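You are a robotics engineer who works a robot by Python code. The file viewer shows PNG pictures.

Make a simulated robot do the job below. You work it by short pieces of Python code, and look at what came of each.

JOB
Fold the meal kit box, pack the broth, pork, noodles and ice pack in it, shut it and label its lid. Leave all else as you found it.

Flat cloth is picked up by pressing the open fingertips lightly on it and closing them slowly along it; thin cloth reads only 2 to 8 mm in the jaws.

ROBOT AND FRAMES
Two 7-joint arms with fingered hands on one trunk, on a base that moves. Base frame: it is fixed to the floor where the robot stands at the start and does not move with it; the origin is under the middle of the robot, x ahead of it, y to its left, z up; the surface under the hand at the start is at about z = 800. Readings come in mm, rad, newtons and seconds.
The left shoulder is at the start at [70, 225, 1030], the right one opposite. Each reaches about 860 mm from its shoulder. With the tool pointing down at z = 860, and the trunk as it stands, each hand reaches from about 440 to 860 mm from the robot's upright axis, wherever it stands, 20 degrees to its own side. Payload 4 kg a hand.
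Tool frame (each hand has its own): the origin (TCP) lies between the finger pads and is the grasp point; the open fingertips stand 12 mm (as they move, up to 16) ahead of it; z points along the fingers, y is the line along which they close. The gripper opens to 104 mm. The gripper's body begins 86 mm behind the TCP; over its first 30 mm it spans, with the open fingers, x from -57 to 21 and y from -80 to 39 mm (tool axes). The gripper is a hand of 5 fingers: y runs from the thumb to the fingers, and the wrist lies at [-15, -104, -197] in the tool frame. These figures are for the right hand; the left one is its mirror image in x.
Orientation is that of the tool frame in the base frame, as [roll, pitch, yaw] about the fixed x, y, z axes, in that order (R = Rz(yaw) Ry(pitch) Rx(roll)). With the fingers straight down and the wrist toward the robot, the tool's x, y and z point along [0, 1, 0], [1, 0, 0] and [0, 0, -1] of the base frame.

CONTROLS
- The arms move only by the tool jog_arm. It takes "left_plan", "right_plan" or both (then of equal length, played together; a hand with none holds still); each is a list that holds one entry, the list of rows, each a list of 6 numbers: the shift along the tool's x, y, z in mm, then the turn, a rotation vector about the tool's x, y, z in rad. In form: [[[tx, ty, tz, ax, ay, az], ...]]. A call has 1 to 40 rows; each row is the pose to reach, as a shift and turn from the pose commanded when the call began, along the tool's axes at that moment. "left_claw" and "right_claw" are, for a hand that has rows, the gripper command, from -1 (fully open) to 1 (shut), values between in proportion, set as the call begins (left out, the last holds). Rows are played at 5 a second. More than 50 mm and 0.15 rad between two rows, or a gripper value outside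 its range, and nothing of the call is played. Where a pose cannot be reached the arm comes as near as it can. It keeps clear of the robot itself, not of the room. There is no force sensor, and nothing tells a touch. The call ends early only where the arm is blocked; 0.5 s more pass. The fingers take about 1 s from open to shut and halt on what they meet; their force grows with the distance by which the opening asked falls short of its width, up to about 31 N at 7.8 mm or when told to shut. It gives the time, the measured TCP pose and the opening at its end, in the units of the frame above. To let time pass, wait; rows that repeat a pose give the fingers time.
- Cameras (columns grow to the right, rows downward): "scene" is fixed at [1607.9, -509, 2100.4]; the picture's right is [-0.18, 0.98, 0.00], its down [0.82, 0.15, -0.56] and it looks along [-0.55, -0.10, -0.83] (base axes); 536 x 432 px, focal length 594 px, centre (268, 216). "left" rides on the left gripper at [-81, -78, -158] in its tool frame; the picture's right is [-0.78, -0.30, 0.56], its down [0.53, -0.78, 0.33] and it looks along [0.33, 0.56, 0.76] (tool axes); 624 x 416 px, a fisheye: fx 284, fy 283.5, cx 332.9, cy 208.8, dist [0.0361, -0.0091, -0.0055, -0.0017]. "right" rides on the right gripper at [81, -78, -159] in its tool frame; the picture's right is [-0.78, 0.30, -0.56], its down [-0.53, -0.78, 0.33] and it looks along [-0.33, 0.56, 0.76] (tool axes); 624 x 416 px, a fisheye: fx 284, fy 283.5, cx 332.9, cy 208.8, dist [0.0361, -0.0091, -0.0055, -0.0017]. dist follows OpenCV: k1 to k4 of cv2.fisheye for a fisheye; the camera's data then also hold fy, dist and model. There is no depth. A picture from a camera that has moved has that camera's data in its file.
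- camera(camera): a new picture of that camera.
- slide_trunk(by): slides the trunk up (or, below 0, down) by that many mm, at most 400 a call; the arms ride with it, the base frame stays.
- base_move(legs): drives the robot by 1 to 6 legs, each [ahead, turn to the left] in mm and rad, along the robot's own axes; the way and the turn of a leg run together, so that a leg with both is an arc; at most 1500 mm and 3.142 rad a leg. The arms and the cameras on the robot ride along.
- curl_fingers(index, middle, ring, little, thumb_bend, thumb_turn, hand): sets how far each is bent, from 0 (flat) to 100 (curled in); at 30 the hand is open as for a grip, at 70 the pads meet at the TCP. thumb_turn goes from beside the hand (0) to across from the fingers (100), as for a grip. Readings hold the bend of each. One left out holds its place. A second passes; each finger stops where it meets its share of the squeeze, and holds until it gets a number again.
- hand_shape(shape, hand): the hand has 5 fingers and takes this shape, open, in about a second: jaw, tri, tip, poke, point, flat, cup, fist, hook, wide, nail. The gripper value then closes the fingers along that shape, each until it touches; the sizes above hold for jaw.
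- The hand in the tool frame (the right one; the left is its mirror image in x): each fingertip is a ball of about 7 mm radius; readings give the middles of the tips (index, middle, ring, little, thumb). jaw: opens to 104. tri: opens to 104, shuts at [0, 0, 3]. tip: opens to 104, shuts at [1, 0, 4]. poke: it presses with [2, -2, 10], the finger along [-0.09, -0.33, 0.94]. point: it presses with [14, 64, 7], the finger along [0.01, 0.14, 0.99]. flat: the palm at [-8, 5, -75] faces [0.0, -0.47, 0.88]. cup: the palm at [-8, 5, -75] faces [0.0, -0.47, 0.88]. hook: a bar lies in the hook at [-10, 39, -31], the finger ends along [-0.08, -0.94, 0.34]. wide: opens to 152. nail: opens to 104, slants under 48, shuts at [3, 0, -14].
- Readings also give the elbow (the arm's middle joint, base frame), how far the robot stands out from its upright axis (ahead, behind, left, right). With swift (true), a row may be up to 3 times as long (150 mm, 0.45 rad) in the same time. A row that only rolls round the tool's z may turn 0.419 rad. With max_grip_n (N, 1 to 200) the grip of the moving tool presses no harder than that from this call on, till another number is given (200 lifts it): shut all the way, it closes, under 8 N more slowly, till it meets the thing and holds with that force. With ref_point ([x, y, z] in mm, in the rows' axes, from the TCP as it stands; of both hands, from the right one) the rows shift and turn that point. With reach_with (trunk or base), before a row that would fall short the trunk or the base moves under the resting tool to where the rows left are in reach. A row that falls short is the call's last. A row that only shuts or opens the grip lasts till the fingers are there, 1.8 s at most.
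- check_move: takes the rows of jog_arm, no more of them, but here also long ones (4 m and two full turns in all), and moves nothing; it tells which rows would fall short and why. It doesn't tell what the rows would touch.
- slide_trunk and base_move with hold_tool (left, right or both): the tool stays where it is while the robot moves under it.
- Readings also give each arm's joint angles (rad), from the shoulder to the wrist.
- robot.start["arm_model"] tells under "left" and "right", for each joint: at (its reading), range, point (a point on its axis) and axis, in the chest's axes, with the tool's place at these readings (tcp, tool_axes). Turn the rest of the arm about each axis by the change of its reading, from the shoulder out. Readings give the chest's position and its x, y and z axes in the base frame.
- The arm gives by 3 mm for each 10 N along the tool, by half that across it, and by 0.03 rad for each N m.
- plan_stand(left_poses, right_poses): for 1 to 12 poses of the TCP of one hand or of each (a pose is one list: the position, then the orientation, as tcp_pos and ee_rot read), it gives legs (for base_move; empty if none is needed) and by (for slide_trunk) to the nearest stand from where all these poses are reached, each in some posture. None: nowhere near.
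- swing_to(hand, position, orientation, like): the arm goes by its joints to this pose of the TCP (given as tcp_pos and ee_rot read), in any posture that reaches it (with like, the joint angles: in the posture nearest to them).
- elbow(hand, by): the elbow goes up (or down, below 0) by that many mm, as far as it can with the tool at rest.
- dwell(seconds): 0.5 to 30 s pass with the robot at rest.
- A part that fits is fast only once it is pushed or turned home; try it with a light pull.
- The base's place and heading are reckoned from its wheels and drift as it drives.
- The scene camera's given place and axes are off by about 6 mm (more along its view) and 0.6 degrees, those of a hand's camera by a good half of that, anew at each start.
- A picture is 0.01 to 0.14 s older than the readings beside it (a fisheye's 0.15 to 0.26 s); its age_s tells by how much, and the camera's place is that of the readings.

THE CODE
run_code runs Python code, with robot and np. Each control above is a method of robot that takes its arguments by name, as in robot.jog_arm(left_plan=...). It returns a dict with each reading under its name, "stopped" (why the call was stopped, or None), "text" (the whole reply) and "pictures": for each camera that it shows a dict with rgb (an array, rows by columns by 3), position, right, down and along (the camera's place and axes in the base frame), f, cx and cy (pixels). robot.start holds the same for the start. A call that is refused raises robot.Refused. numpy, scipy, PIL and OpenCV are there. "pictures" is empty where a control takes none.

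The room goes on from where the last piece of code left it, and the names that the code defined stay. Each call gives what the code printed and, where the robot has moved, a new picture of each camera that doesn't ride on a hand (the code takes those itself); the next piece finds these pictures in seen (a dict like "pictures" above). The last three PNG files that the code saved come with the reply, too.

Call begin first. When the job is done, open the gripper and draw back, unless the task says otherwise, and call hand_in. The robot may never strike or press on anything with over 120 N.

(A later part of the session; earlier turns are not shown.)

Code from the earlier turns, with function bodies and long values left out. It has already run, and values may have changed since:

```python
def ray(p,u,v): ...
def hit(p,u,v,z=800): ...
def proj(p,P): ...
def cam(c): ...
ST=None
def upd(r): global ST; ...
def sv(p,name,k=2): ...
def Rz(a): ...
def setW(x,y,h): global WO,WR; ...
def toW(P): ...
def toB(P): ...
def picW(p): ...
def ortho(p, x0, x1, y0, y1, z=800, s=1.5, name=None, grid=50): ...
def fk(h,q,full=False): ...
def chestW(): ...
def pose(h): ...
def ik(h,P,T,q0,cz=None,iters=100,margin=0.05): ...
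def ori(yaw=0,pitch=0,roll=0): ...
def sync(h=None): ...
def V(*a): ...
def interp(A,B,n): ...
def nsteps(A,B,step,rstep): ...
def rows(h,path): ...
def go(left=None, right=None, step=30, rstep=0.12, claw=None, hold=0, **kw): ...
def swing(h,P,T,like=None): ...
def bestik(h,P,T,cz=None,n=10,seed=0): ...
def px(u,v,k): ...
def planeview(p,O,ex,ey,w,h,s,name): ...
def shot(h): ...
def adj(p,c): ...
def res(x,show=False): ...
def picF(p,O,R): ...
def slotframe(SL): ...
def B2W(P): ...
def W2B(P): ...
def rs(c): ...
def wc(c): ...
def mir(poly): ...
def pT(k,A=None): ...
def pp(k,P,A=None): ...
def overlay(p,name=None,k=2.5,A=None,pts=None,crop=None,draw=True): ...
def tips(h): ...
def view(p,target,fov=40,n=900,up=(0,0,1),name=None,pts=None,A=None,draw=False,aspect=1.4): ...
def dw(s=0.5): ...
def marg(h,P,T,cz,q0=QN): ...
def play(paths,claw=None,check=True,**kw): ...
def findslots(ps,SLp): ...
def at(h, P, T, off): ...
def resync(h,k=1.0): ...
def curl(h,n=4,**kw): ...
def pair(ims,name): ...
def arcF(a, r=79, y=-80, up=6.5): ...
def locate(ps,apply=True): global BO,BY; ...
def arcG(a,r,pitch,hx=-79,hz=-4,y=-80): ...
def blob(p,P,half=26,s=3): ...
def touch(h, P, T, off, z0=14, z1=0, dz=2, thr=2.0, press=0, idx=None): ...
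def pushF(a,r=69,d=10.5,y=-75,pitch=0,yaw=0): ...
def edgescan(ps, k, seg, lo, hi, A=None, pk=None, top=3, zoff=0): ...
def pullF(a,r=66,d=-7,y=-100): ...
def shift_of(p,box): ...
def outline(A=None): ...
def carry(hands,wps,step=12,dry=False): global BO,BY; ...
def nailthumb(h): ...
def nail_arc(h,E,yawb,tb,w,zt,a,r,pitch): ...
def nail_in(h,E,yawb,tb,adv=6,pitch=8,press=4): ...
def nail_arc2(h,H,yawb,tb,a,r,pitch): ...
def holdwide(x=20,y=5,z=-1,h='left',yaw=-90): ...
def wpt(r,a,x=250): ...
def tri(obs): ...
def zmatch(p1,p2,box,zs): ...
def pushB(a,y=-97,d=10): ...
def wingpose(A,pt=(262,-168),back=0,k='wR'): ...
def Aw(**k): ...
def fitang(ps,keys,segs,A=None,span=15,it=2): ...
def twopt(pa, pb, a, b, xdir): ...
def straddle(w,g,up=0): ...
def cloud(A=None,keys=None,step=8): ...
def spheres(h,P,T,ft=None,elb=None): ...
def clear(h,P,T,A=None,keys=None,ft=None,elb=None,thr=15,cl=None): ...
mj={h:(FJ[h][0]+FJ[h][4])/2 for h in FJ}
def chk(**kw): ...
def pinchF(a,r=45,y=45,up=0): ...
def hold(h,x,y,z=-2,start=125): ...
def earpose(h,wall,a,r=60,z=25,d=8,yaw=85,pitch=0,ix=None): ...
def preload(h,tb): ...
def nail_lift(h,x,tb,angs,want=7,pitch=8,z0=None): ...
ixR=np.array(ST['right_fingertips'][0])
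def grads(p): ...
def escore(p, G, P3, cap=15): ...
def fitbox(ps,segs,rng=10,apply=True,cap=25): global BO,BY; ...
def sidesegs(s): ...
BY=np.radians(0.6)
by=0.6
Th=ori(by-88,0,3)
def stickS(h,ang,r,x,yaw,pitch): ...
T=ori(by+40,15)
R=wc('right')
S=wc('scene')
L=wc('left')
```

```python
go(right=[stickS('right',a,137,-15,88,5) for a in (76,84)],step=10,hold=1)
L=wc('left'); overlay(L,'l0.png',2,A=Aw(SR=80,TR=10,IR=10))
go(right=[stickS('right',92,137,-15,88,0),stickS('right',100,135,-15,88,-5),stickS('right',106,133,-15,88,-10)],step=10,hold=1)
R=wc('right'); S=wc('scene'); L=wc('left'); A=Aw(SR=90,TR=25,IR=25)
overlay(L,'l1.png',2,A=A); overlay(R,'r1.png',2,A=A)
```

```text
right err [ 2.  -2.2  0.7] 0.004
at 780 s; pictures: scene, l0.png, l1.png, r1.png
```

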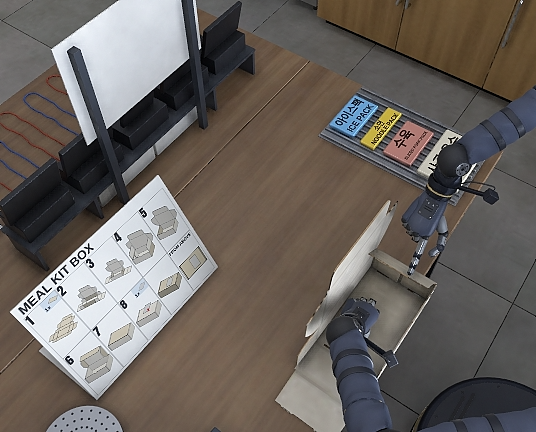

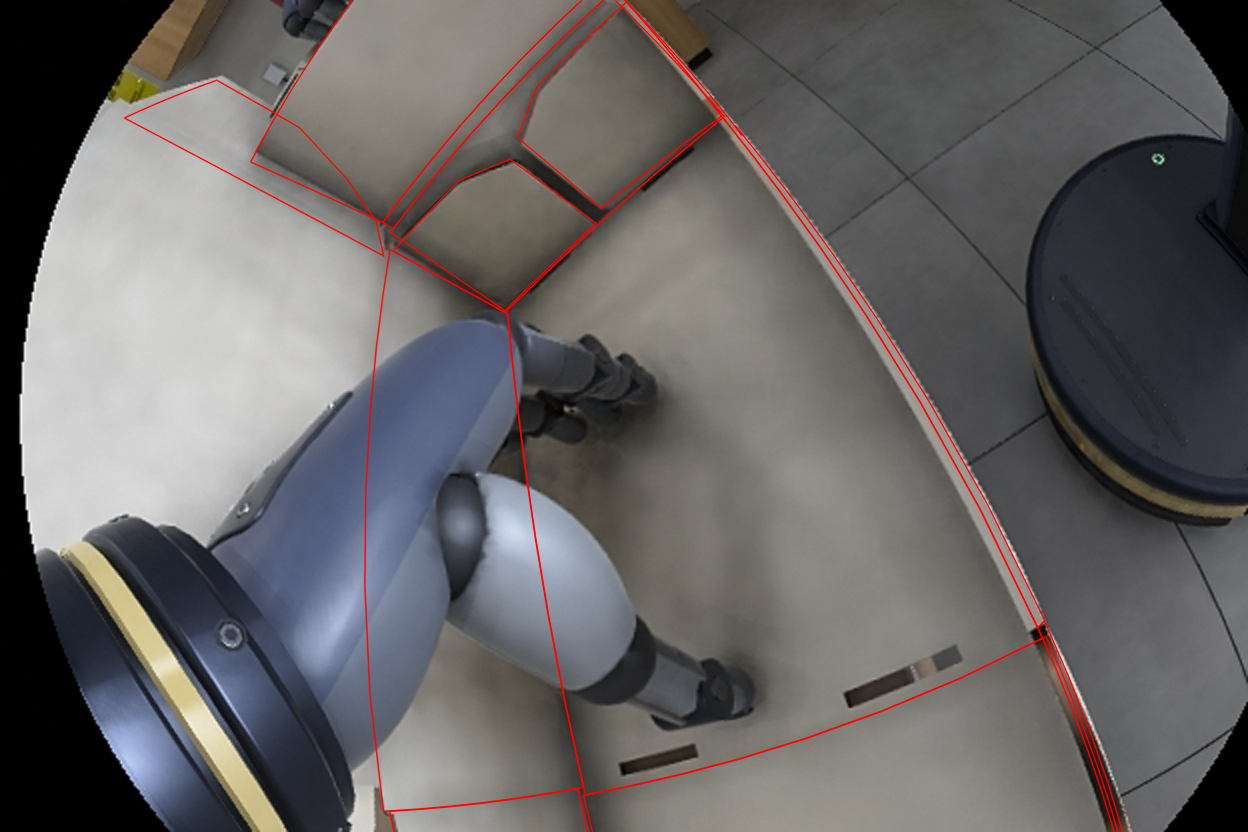

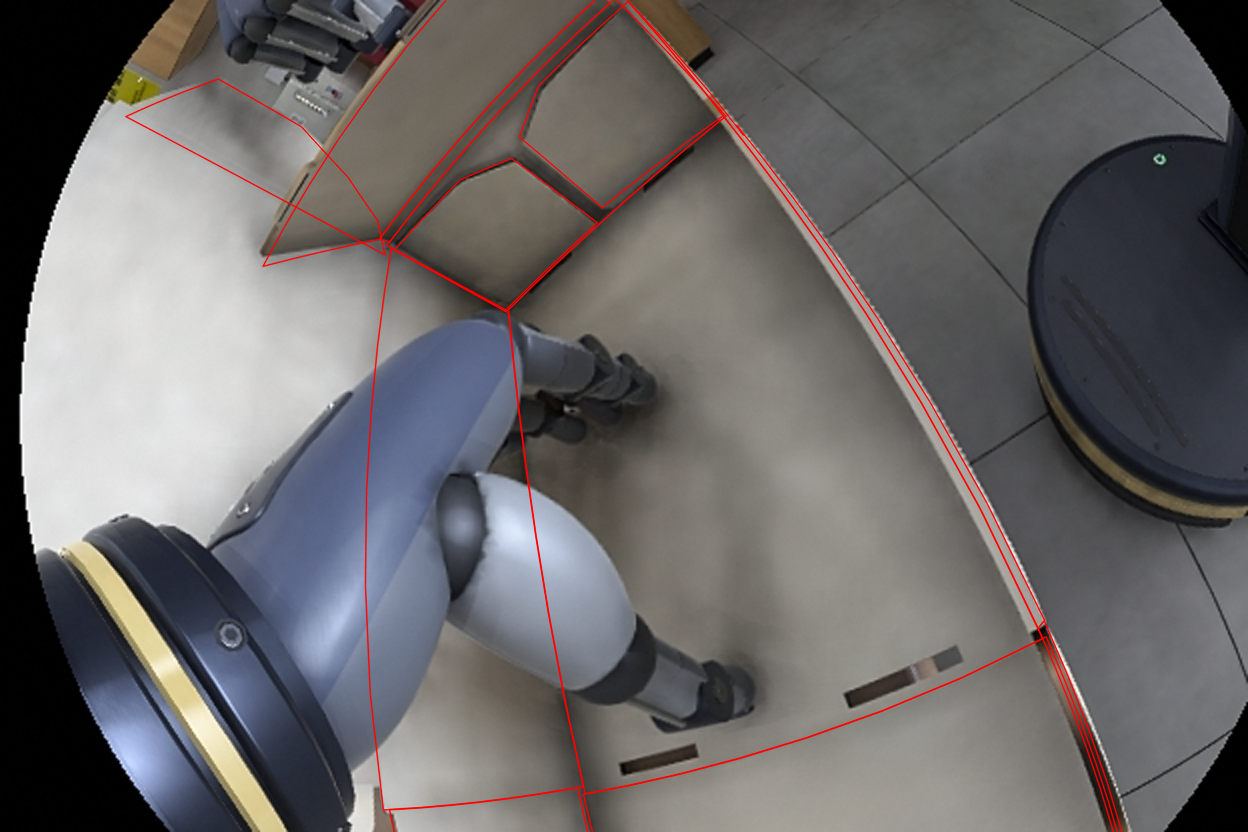

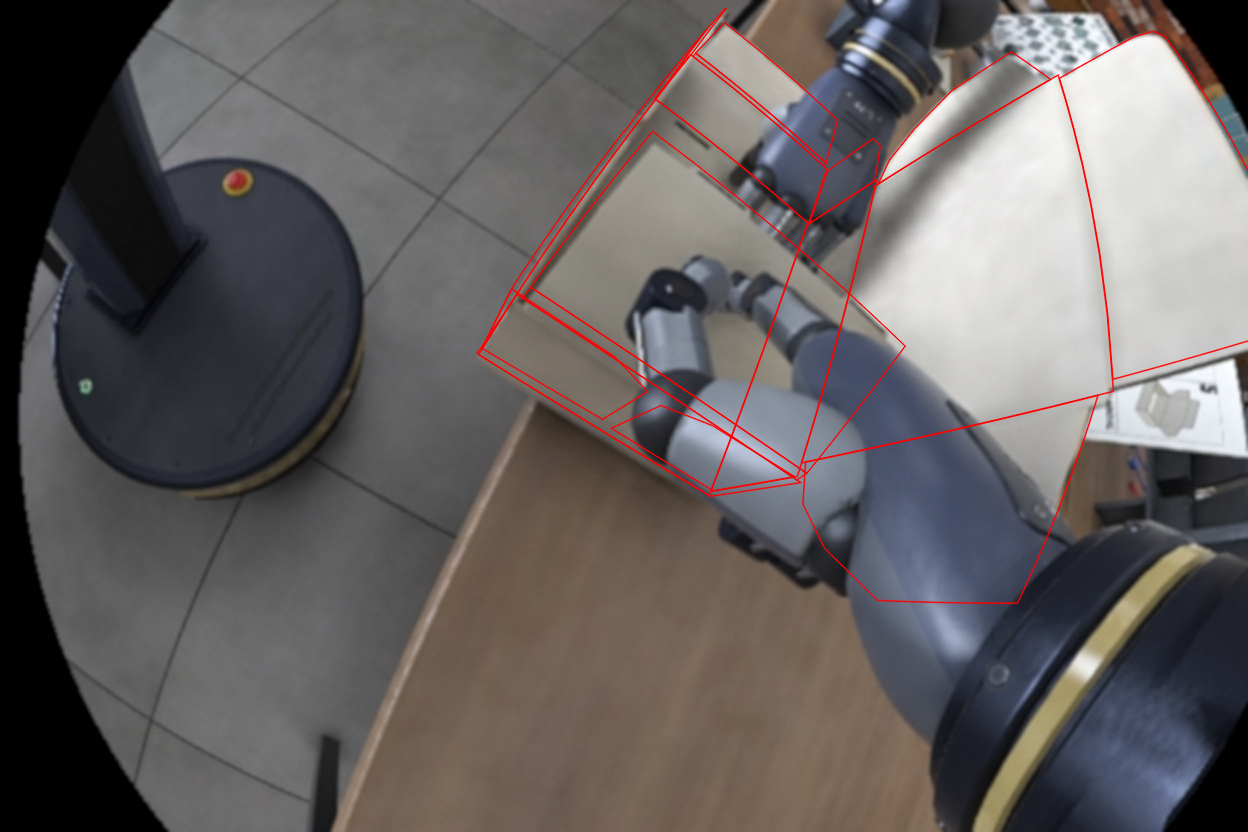

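```python
def Ipt(s,phi,d,x=-15,S=90,off=8.5):
    y=1 if s=='L' else -1; A=Aw(**{'S'+s:S,'T'+s:phi/2,'I'+s:phi/2})
    return pp('I'+s,[[x,y*(219+d),-off]],A)[0]
def stickI(h,phi,d=55,pitch=-25):
    s='R' if h=='right' else 'L'; sy=-1 if h=='right' else 1
    return at(h,Ipt(s,phi,d,x=-20),ori(np.degrees(BY)-sy*88,pitch),ixR if h=='right' else ixL)
for phi,p in ((65,-18),(85,-25),(105,-32),(125,-38)):
    P,T=stickI('right',phi,pitch=p); m,q,pts=marg('right',P,T,1207); print(phi,round(m,2),W2B(Ipt('R',phi,55)).round(),W2B(P+T@V(-15,-104,-197)).round(),clear('right',P,T,A=Aw(SR=90,TR=phi/2,IR=phi/2),elb=pts[3],thr=10))
print(W2B(pose('left')[0]+pose('left')[1]@V(15,-104,-197)))
go(right=[stickI('right',phi,pitch=p) for phi,p in ((65,-18),(85,-25),(105,-32))],step=10,hold=1)
R=wc('right'); S=wc('scene'); L=wc('left'); A=Aw(SR=90,TR=52,IR=52)
overlay(L,'l1.png',2,A=A); overlay(R,'r1.png',2,A=A)
```

```text
65 0.72 [-15. -79. 120.] [   2. -216.  346.] {('f0', 'IR'): 1}
85 0.65 [-15. -70. 101.] [   3. -179.  342.] {('f0', 'IR'): 1}
105 0.6 [-15. -68.  81.] [   4. -147.  333.] {('f0', 'IR'): 0}
125 0.55 [-15. -73.  62.] [   5. -124.  320.] {('f0', 'IR'): 0}
[  7.8 157.8 203.6]
at 784 s; pictures: scene, l1.png, r1.png
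```

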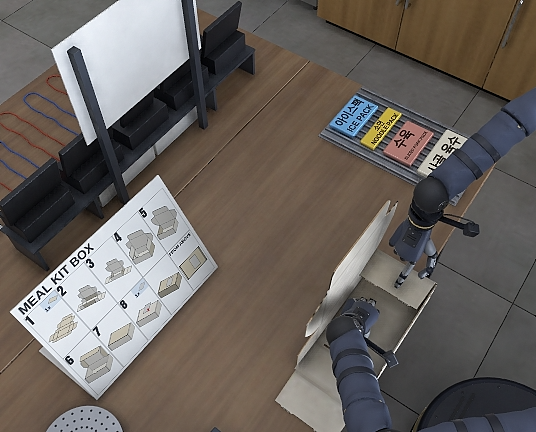

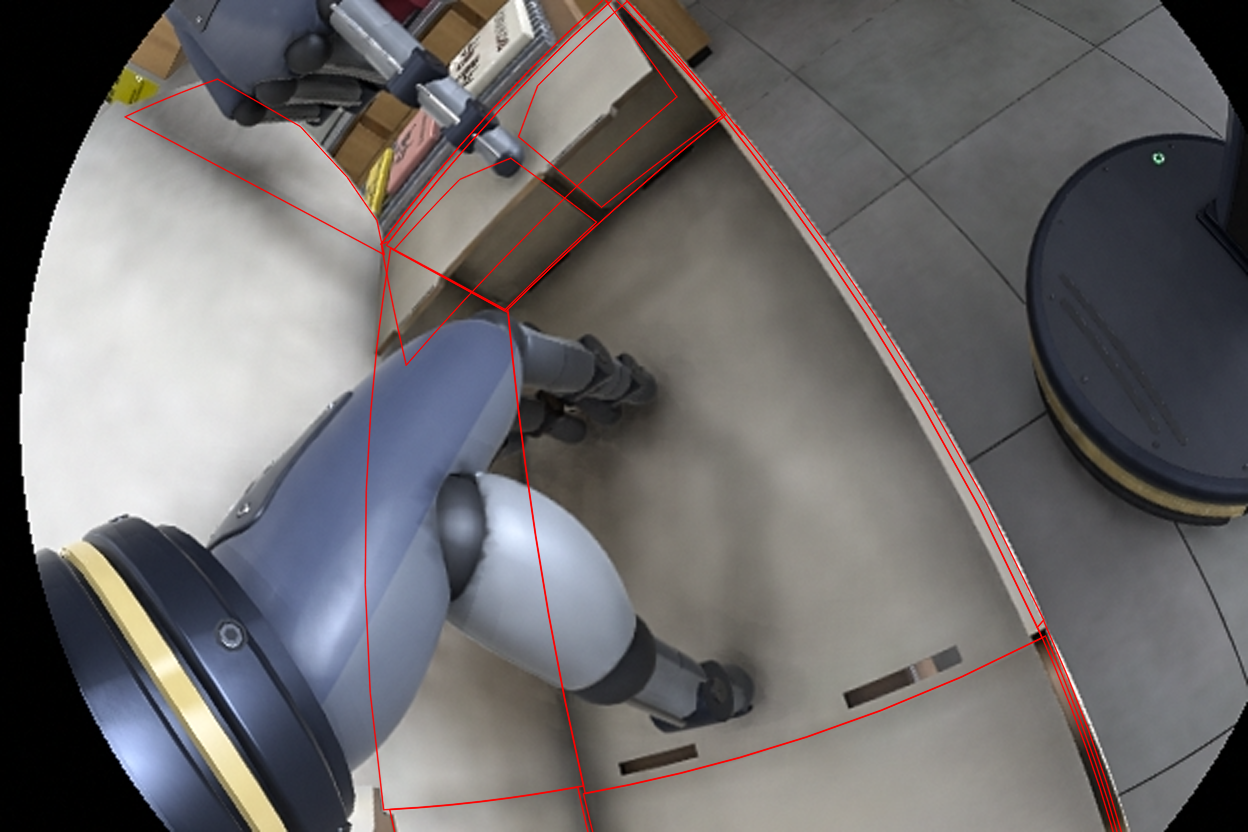

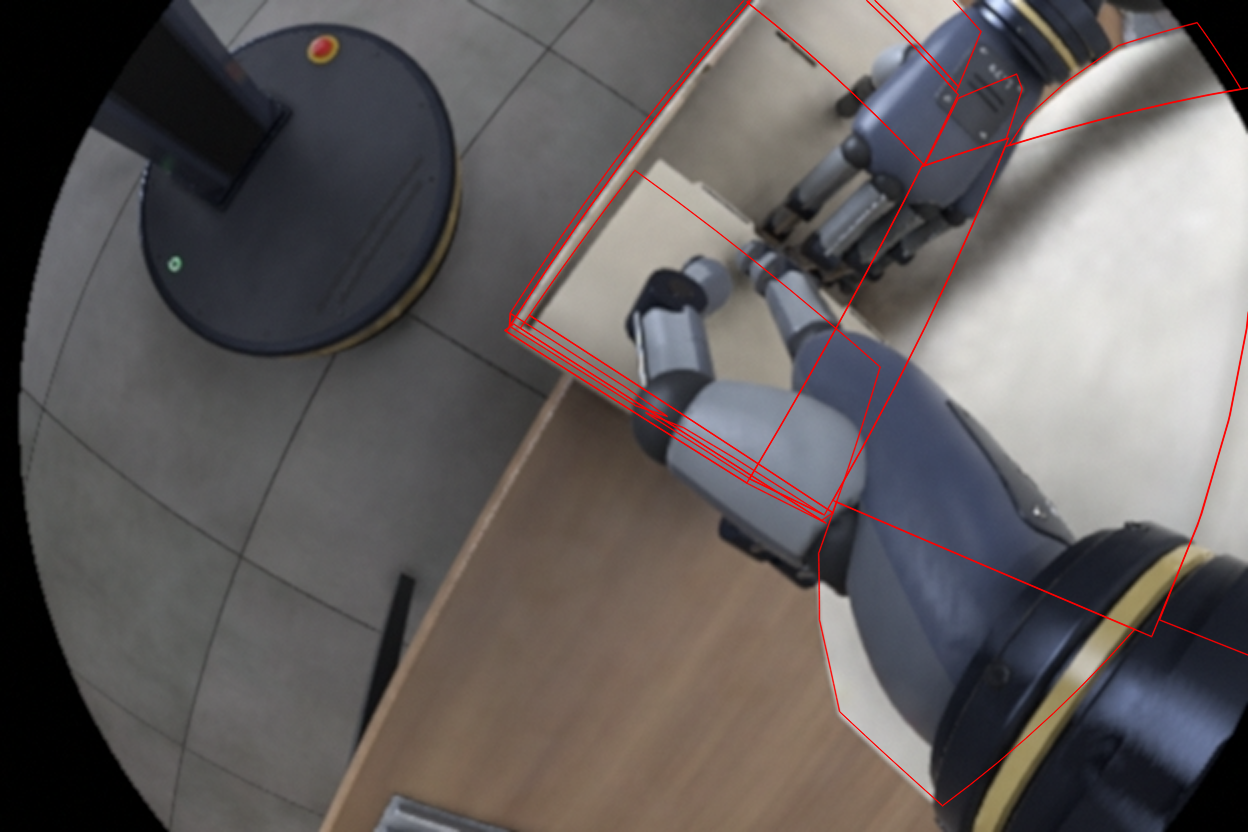

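```python
go(right=[stickI('right',phi,pitch=p) for phi,p in ((120,-37),(133,-40),(143,-42))],step=8,hold=1)
R=wc('right'); L=wc('left'); A=Aw(SR=90,TR=67,IR=67)
overlay(L,'l1.png',2,A=A)
go(right=[stickI('right',phi,pitch=p) for phi,p in ((120,-37),(100,-30),(80,-22))]+[stickS('right',100,140,-20,88,-10),stickS('right',88,160,-20,88,-5),stickS('right',75,195,-20,88,0),stickS('right',62,230,-25,88,0)],step=12,hold=1)
R=wc('right'); L=wc('left'); S=wc('scene')
edgescan([S,L],'SR',[(-75,-212),(75,-212)],40,95)
A=Aw(SR=58,TR=33,IR=33)
overlay(R,'r1.png',2,A=A); overlay(S,'s0.png',4,crop=(280,170,500,350),A=A)
```

```text
SR [(65.0, 15.0), (82.5, 1.3), (76.0, 1.3)]
SR [(44.5, 7.2), (82.0, 2.6), (66.0, 2.6)]
at 793 s; pictures: scene, l1.png, r1.png, s0.png
```

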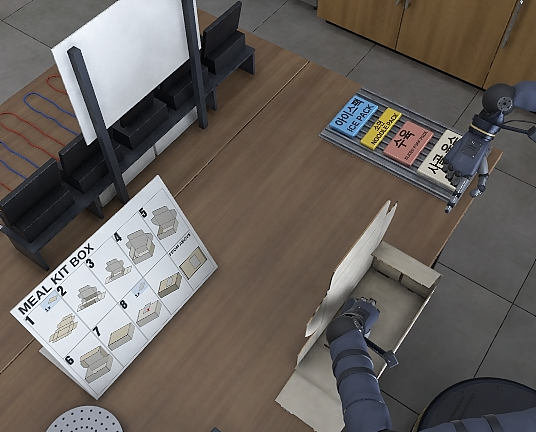

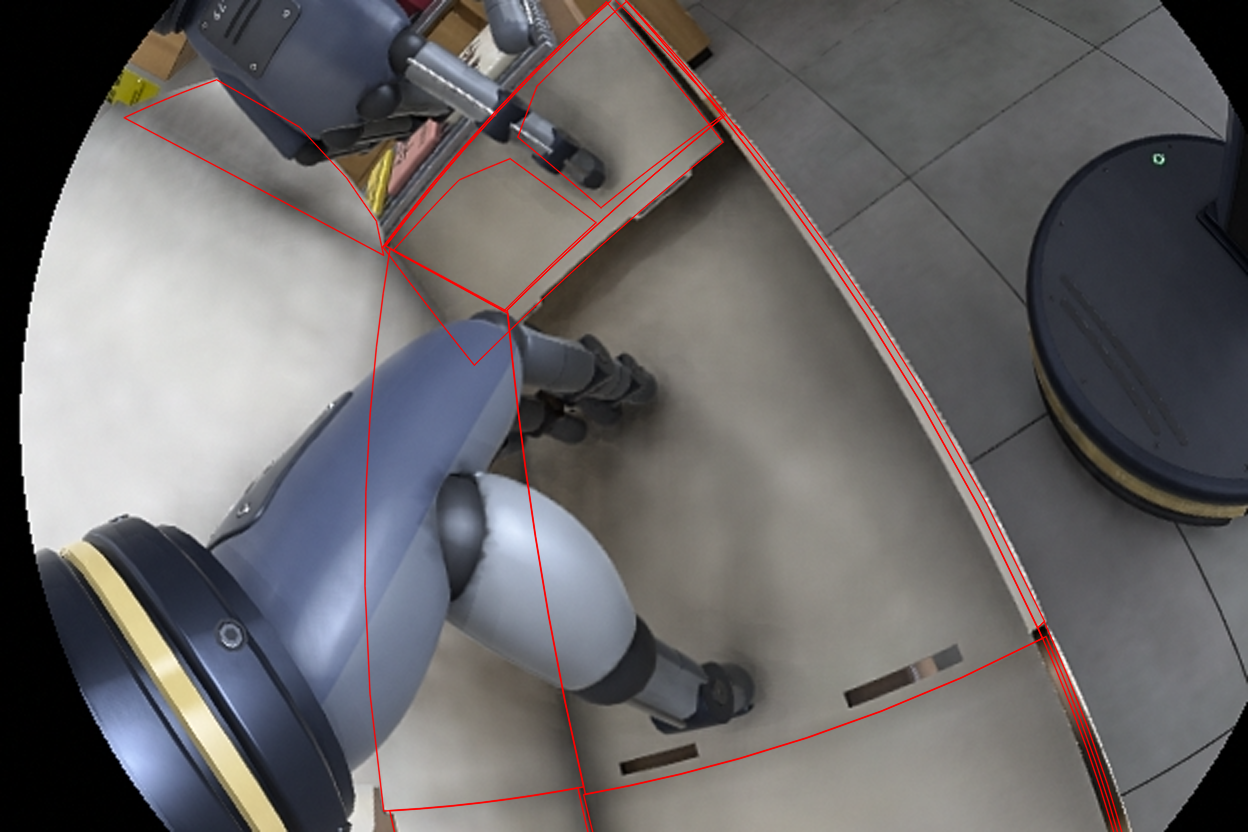

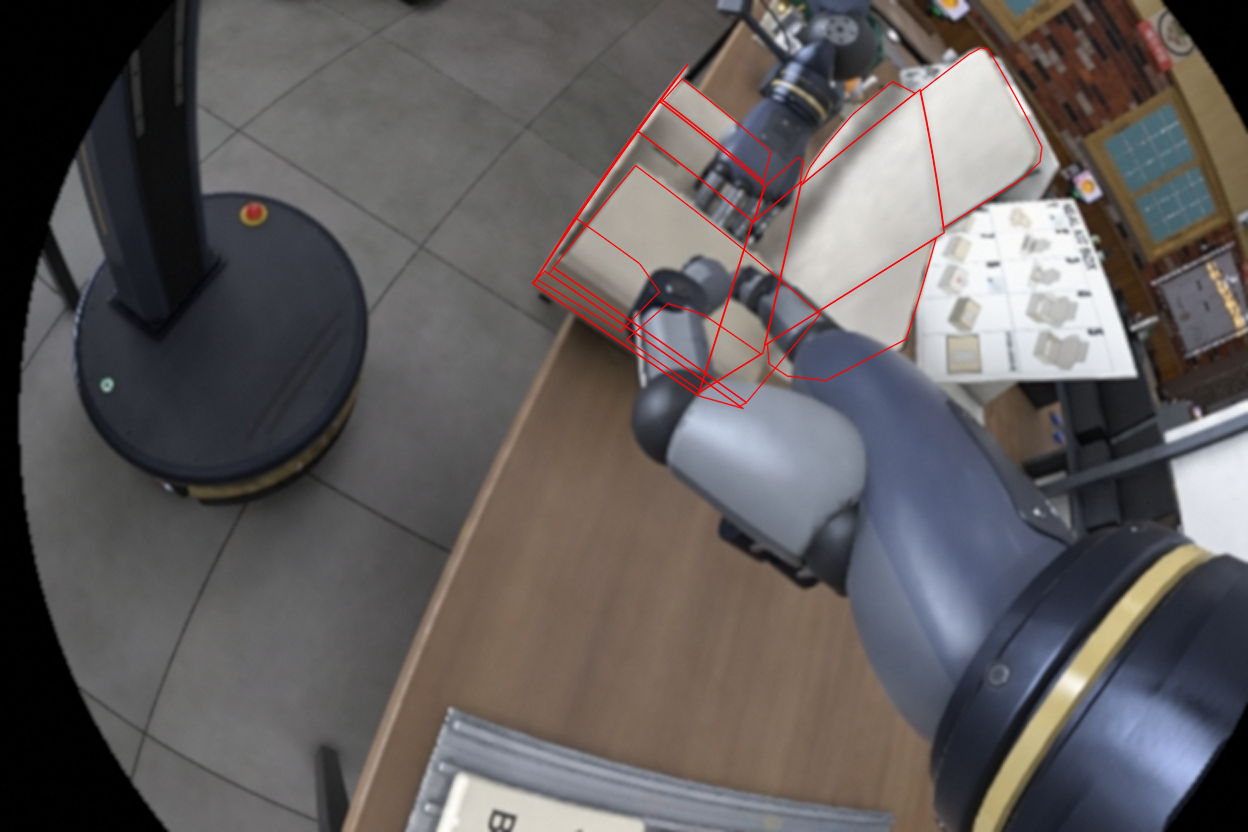

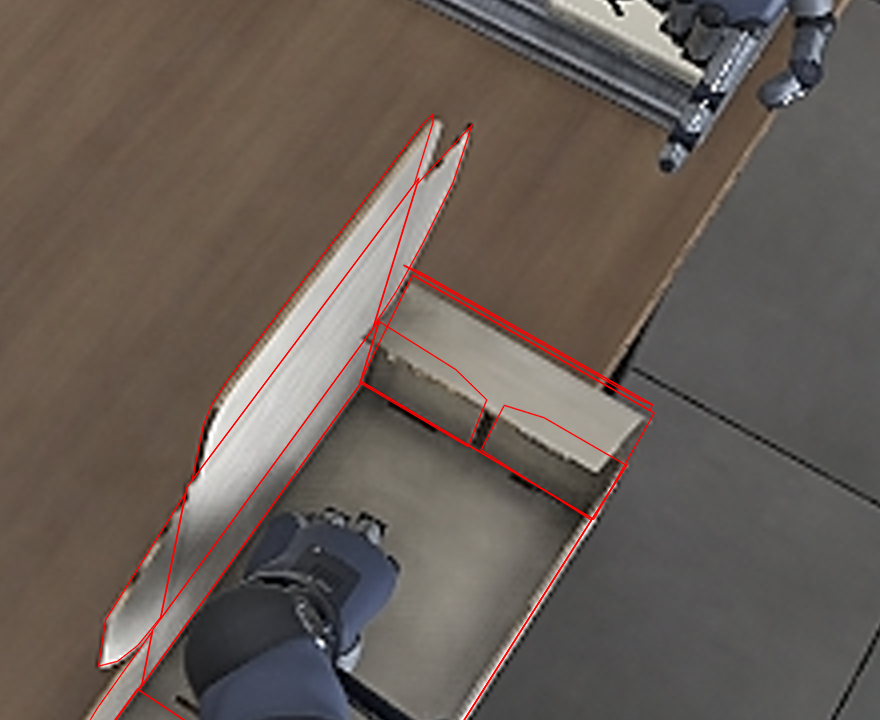

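```python
upd(robot.hand_shape(shape='jaw',hand='right')); dw(1.2)
def jawpose(h,th,fi,x=-20):
    # th, fi: (|y|,z) of thumb and finger centres in the box frame
    sy=-1 if h=='right' else 1
    a=B2W([x,sy*th[0],th[1]]); b=B2W([x,sy*fi[0],fi[1]]); D=np.linalg.norm(b-a)
    return twopt(a,b,V(0,-D/2,2.5),V(0,D/2,3.5),Rz(BY)@V(sy,0,0)), float(np.clip((119-D)/52-1,-1,1))
def fpt(phi,d):
    p=W2B(Ipt('L',phi,d)); return (p[1],p[2])
def openpose(h,th,pitch): return jawpose(h,th,(th[0]-119*np.cos(np.radians(pitch)),th[1]+119*np.sin(np.radians(pitch))))[0]
for th,p in (((215,90),45),((190,45),48),((138,42),45)):
    P,T=openpose('right',th,p); m,q,pts=marg('right',P,T,1207); print(th,round(m,2),(P+T@V(-15,-104,-197)).round(),(P+T@V(81,-78,-159)).round(),pts[3].round())
go(right=[openpose('right',(215,100),45),openpose('right',(190,45),48)],claw={'right':-1},step=20,hold=1); resync('right',0.7)
go(right=openpose('right',(138,42),45),step=8,hold=1)
print(W2B(tips('right')))
R=wc('right'); L=wc('left'); A=Aw(SR=90,TR=43,IR=43)
overlay(L,'l1.png',2,A=A); overlay(R,'r1.png',2,A=A)
```

```text
(215, 90) 0.74 [ 398. -288. 1003.] [ 302. -244.  995.] [ 115. -414.  972.]
(190, 45) 0.78 [ 398. -269.  949.] [ 301. -224.  943.] [ 108. -380.  945.]
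(138, 42) 0.85 [ 397. -211.  955.] [ 301. -167.  947.] [ 127. -365.  946.]
[[ -24.8  -54.3  126.2]
 [  -7.8  -53.6  125.8]
 [   7.7  -56.   129.3]
 [  23.6  -72.   138.8]
 [ -18.5 -140.    42.8]]
at 803 s; pictures: scene, l1.png, r1.png
```

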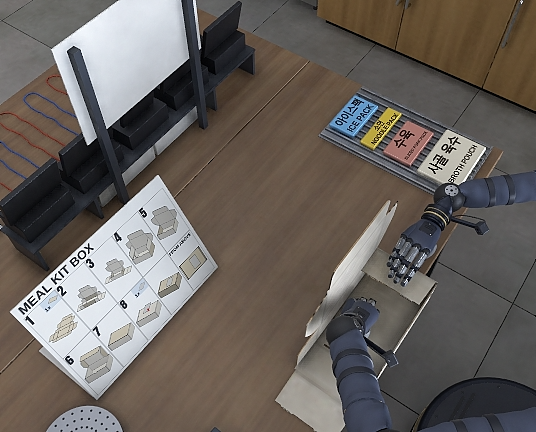

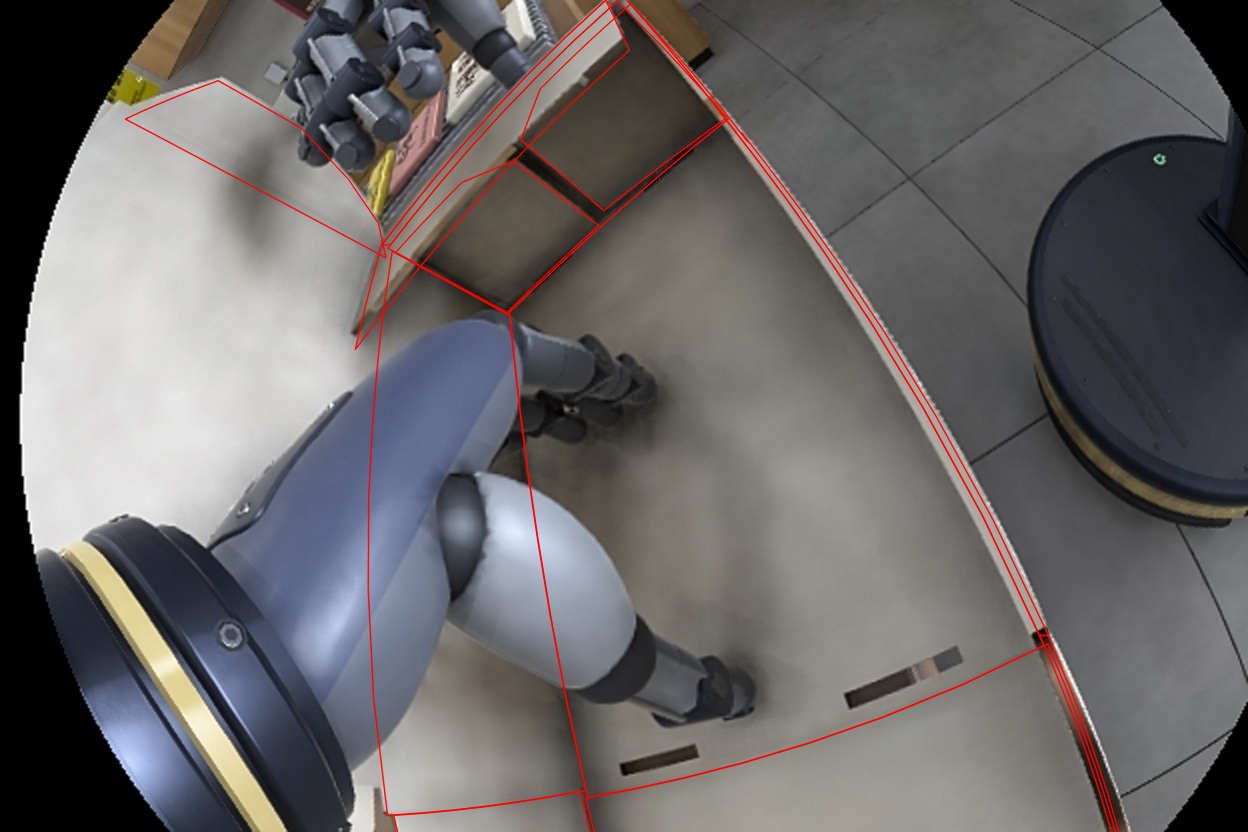

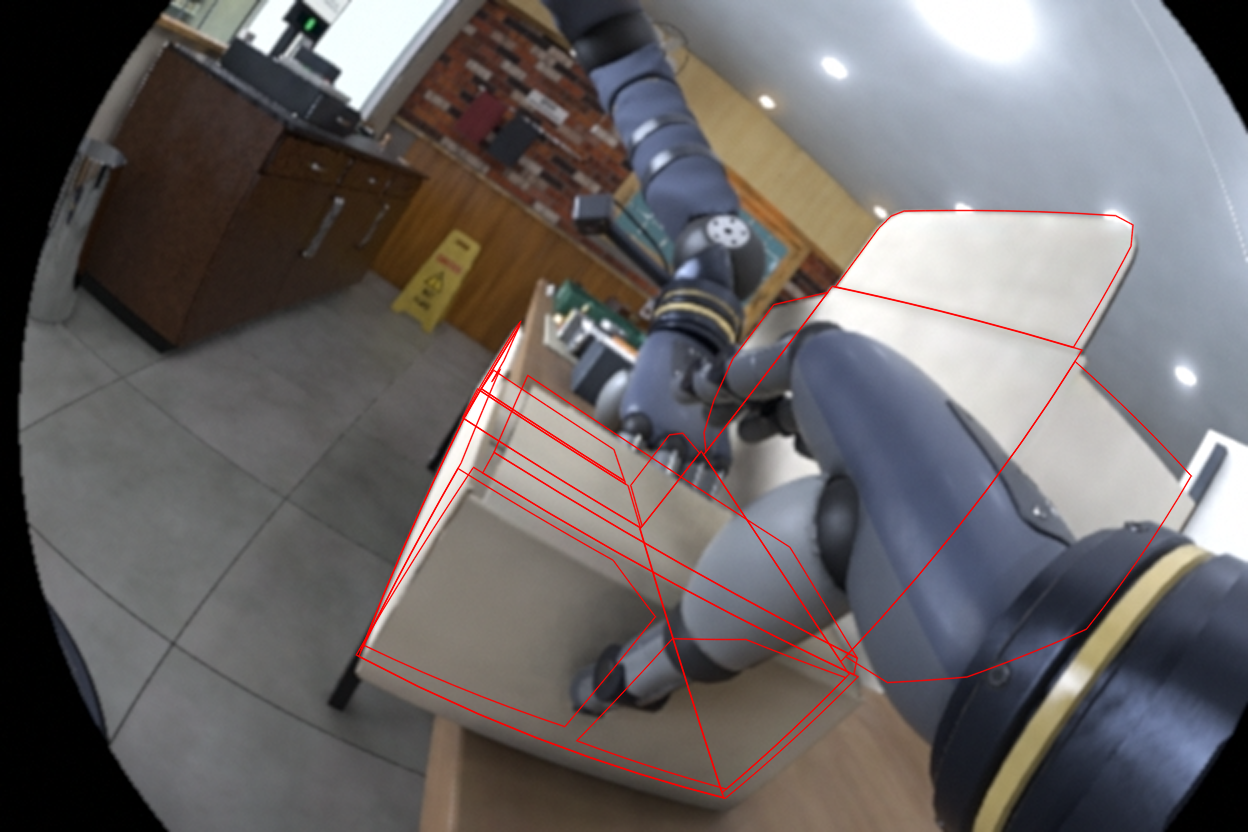

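```python
def roll(h,steps,ty=138):
    for phi,d,zt in steps:
        w,c=jawpose(h,(ty,zt),fpt(phi,d)); go(**{h:w},claw={h:c},step=12,rstep=0.12,hold=1)
        t=W2B(tips(h)); print(phi,round(c,2),'idx',t[0].round(),'thumb',t[4].round(),'want',np.round(fpt(phi,d)))
roll('right',[(70,58,42),(90,55,42),(105,53,41),(120,52,40),(135,52,39),(150,52,38),(162,51,37)])
R=wc('right'); L=wc('left'); A=Aw(SR=90,TR=80,IR=80)
overlay(L,'l1.png',2,A=A); overlay(R,'r1.png',2,A=A); q=view(L,B2W([0,-115,10]),fov=35,name='v.png')
```

```text
70 -0.61 idx [-26. -74. 115.] thumb [ -19. -138.   41.] want [ 73. 117.]
90 -0.4 idx [-25. -71.  95.] thumb [ -18. -138.   42.] want [69. 96.]
105 -0.24 idx [-25. -72.  80.] thumb [ -19. -137.   41.] want [70. 82.]
120 -0.06 idx [-25. -79.  67.] thumb [ -19. -137.   42.] want [74. 68.]
135 0.13 idx [-25. -84.  55.] thumb [ -20. -138.   41.] want [80. 55.]
150 0.34 idx [-25. -95.  44.] thumb [ -19. -137.   40.] want [89. 44.]
right err [ 0.7 -3.2  0.7] 0.005
162 0.52 idx [ -25. -105.   38.] thumb [ -20. -137.   38.] want [98. 38.]
at 812 s; pictures: scene, l1.png, r1.png, v.png
```

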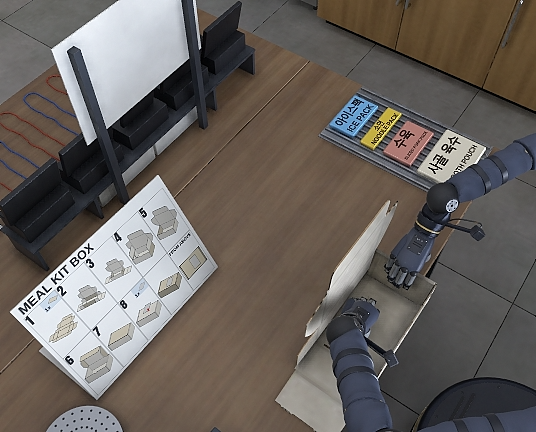

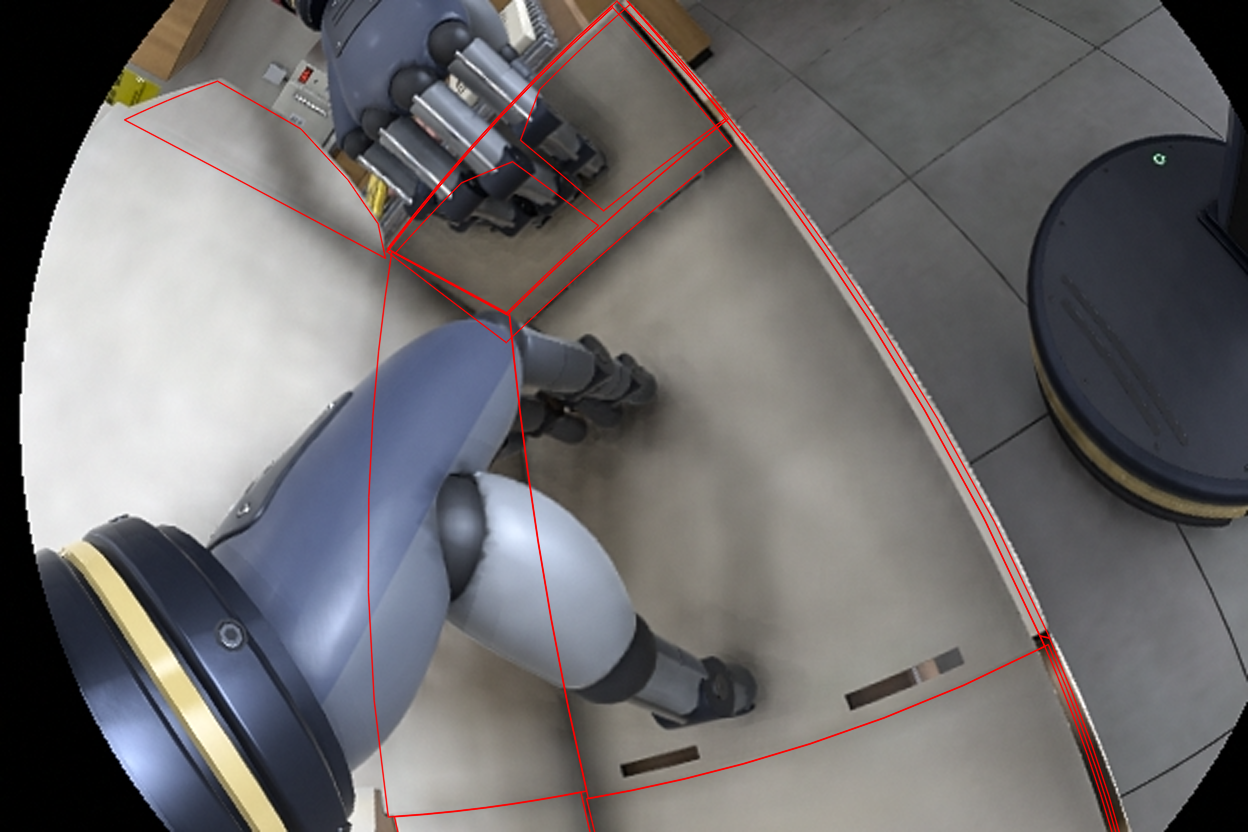

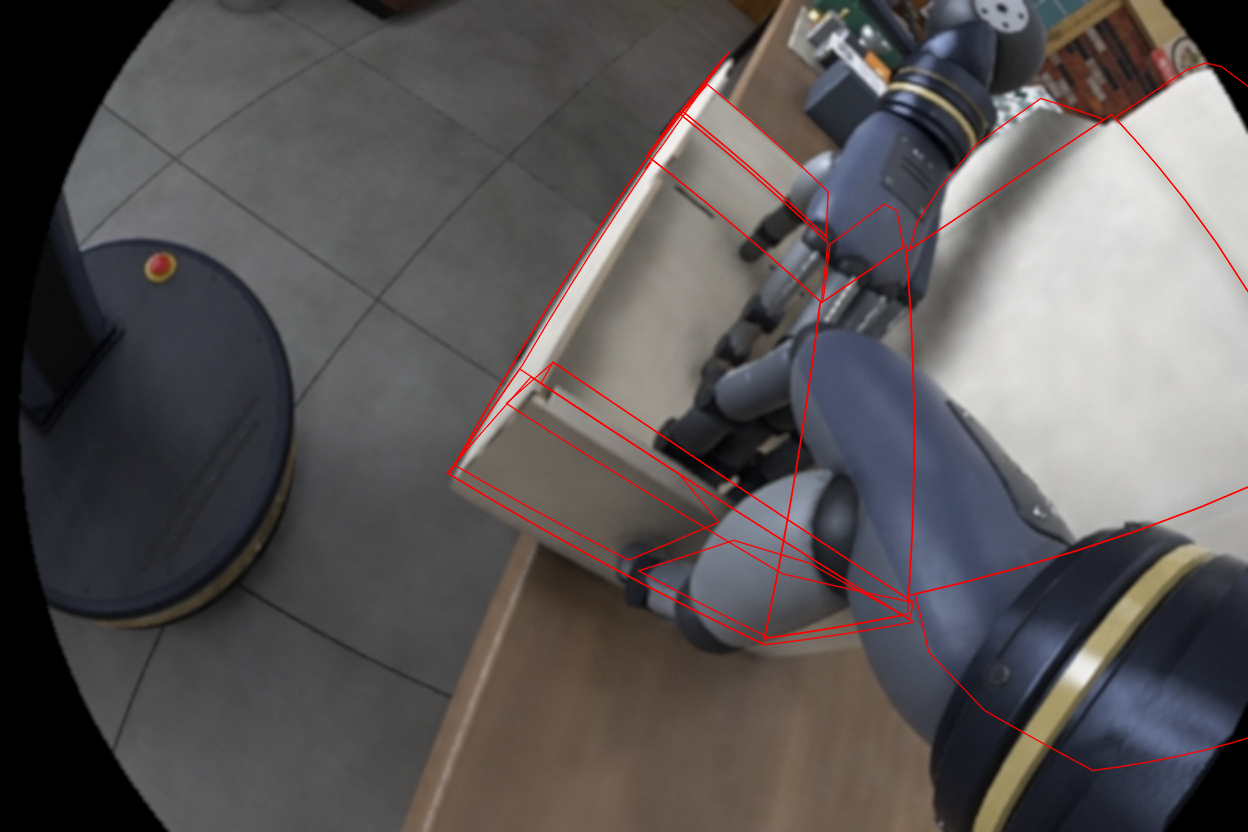

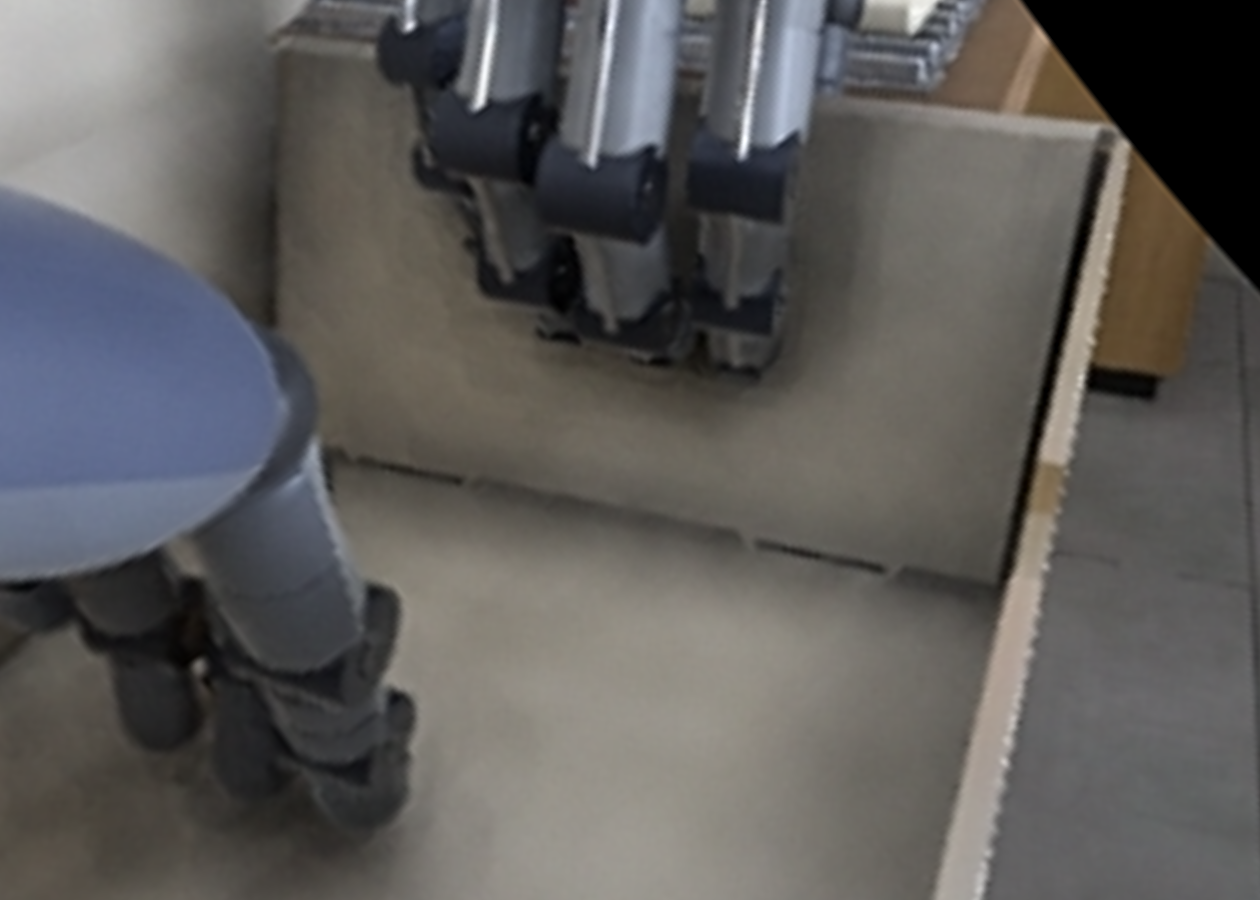

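```python
w,c=jawpose('right',(138,36),(107,36)); go(right=w,claw={'right':c},hold=2); print(W2B(tips('right'))[[0,1,4]])
L=wc('left'); q=view(L,B2W([0,-115,10]),fov=35,name='v0.png')
w,c=jawpose('right',(139,36),(114,36)); go(right=w,claw={'right':c},hold=2); print(W2B(tips('right'))[[0,1,4]])
go(right=(None,None),claw={'right':1},hold=5); print(W2B(tips('right'))[[0,1,4]],ST['right_grip_width'])
R=wc('right'); L=wc('left'); A=Aw(SR=90,TR=90,IR=90)
overlay(R,'r1.png',2,A=A); q=view(L,B2W([0,-115,10]),fov=35,name='v.png')
```

```text
[[ -23.6 -109.1   37. ]
 [  -7.5 -107.7   36.8]
 [ -19.4 -137.2   36.9]]
[[ -23.7 -118.1   37.5]
 [  -6.5 -116.8   38.4]
 [ -18.7 -136.5   39.2]]
[[ -26.1 -117.3   37. ]
 [  -8.8 -116.1   38. ]
 [ -20.9 -135.9   38.4]] 8.8
at 819 s; pictures: scene, v0.png, r1.png, v.png
```

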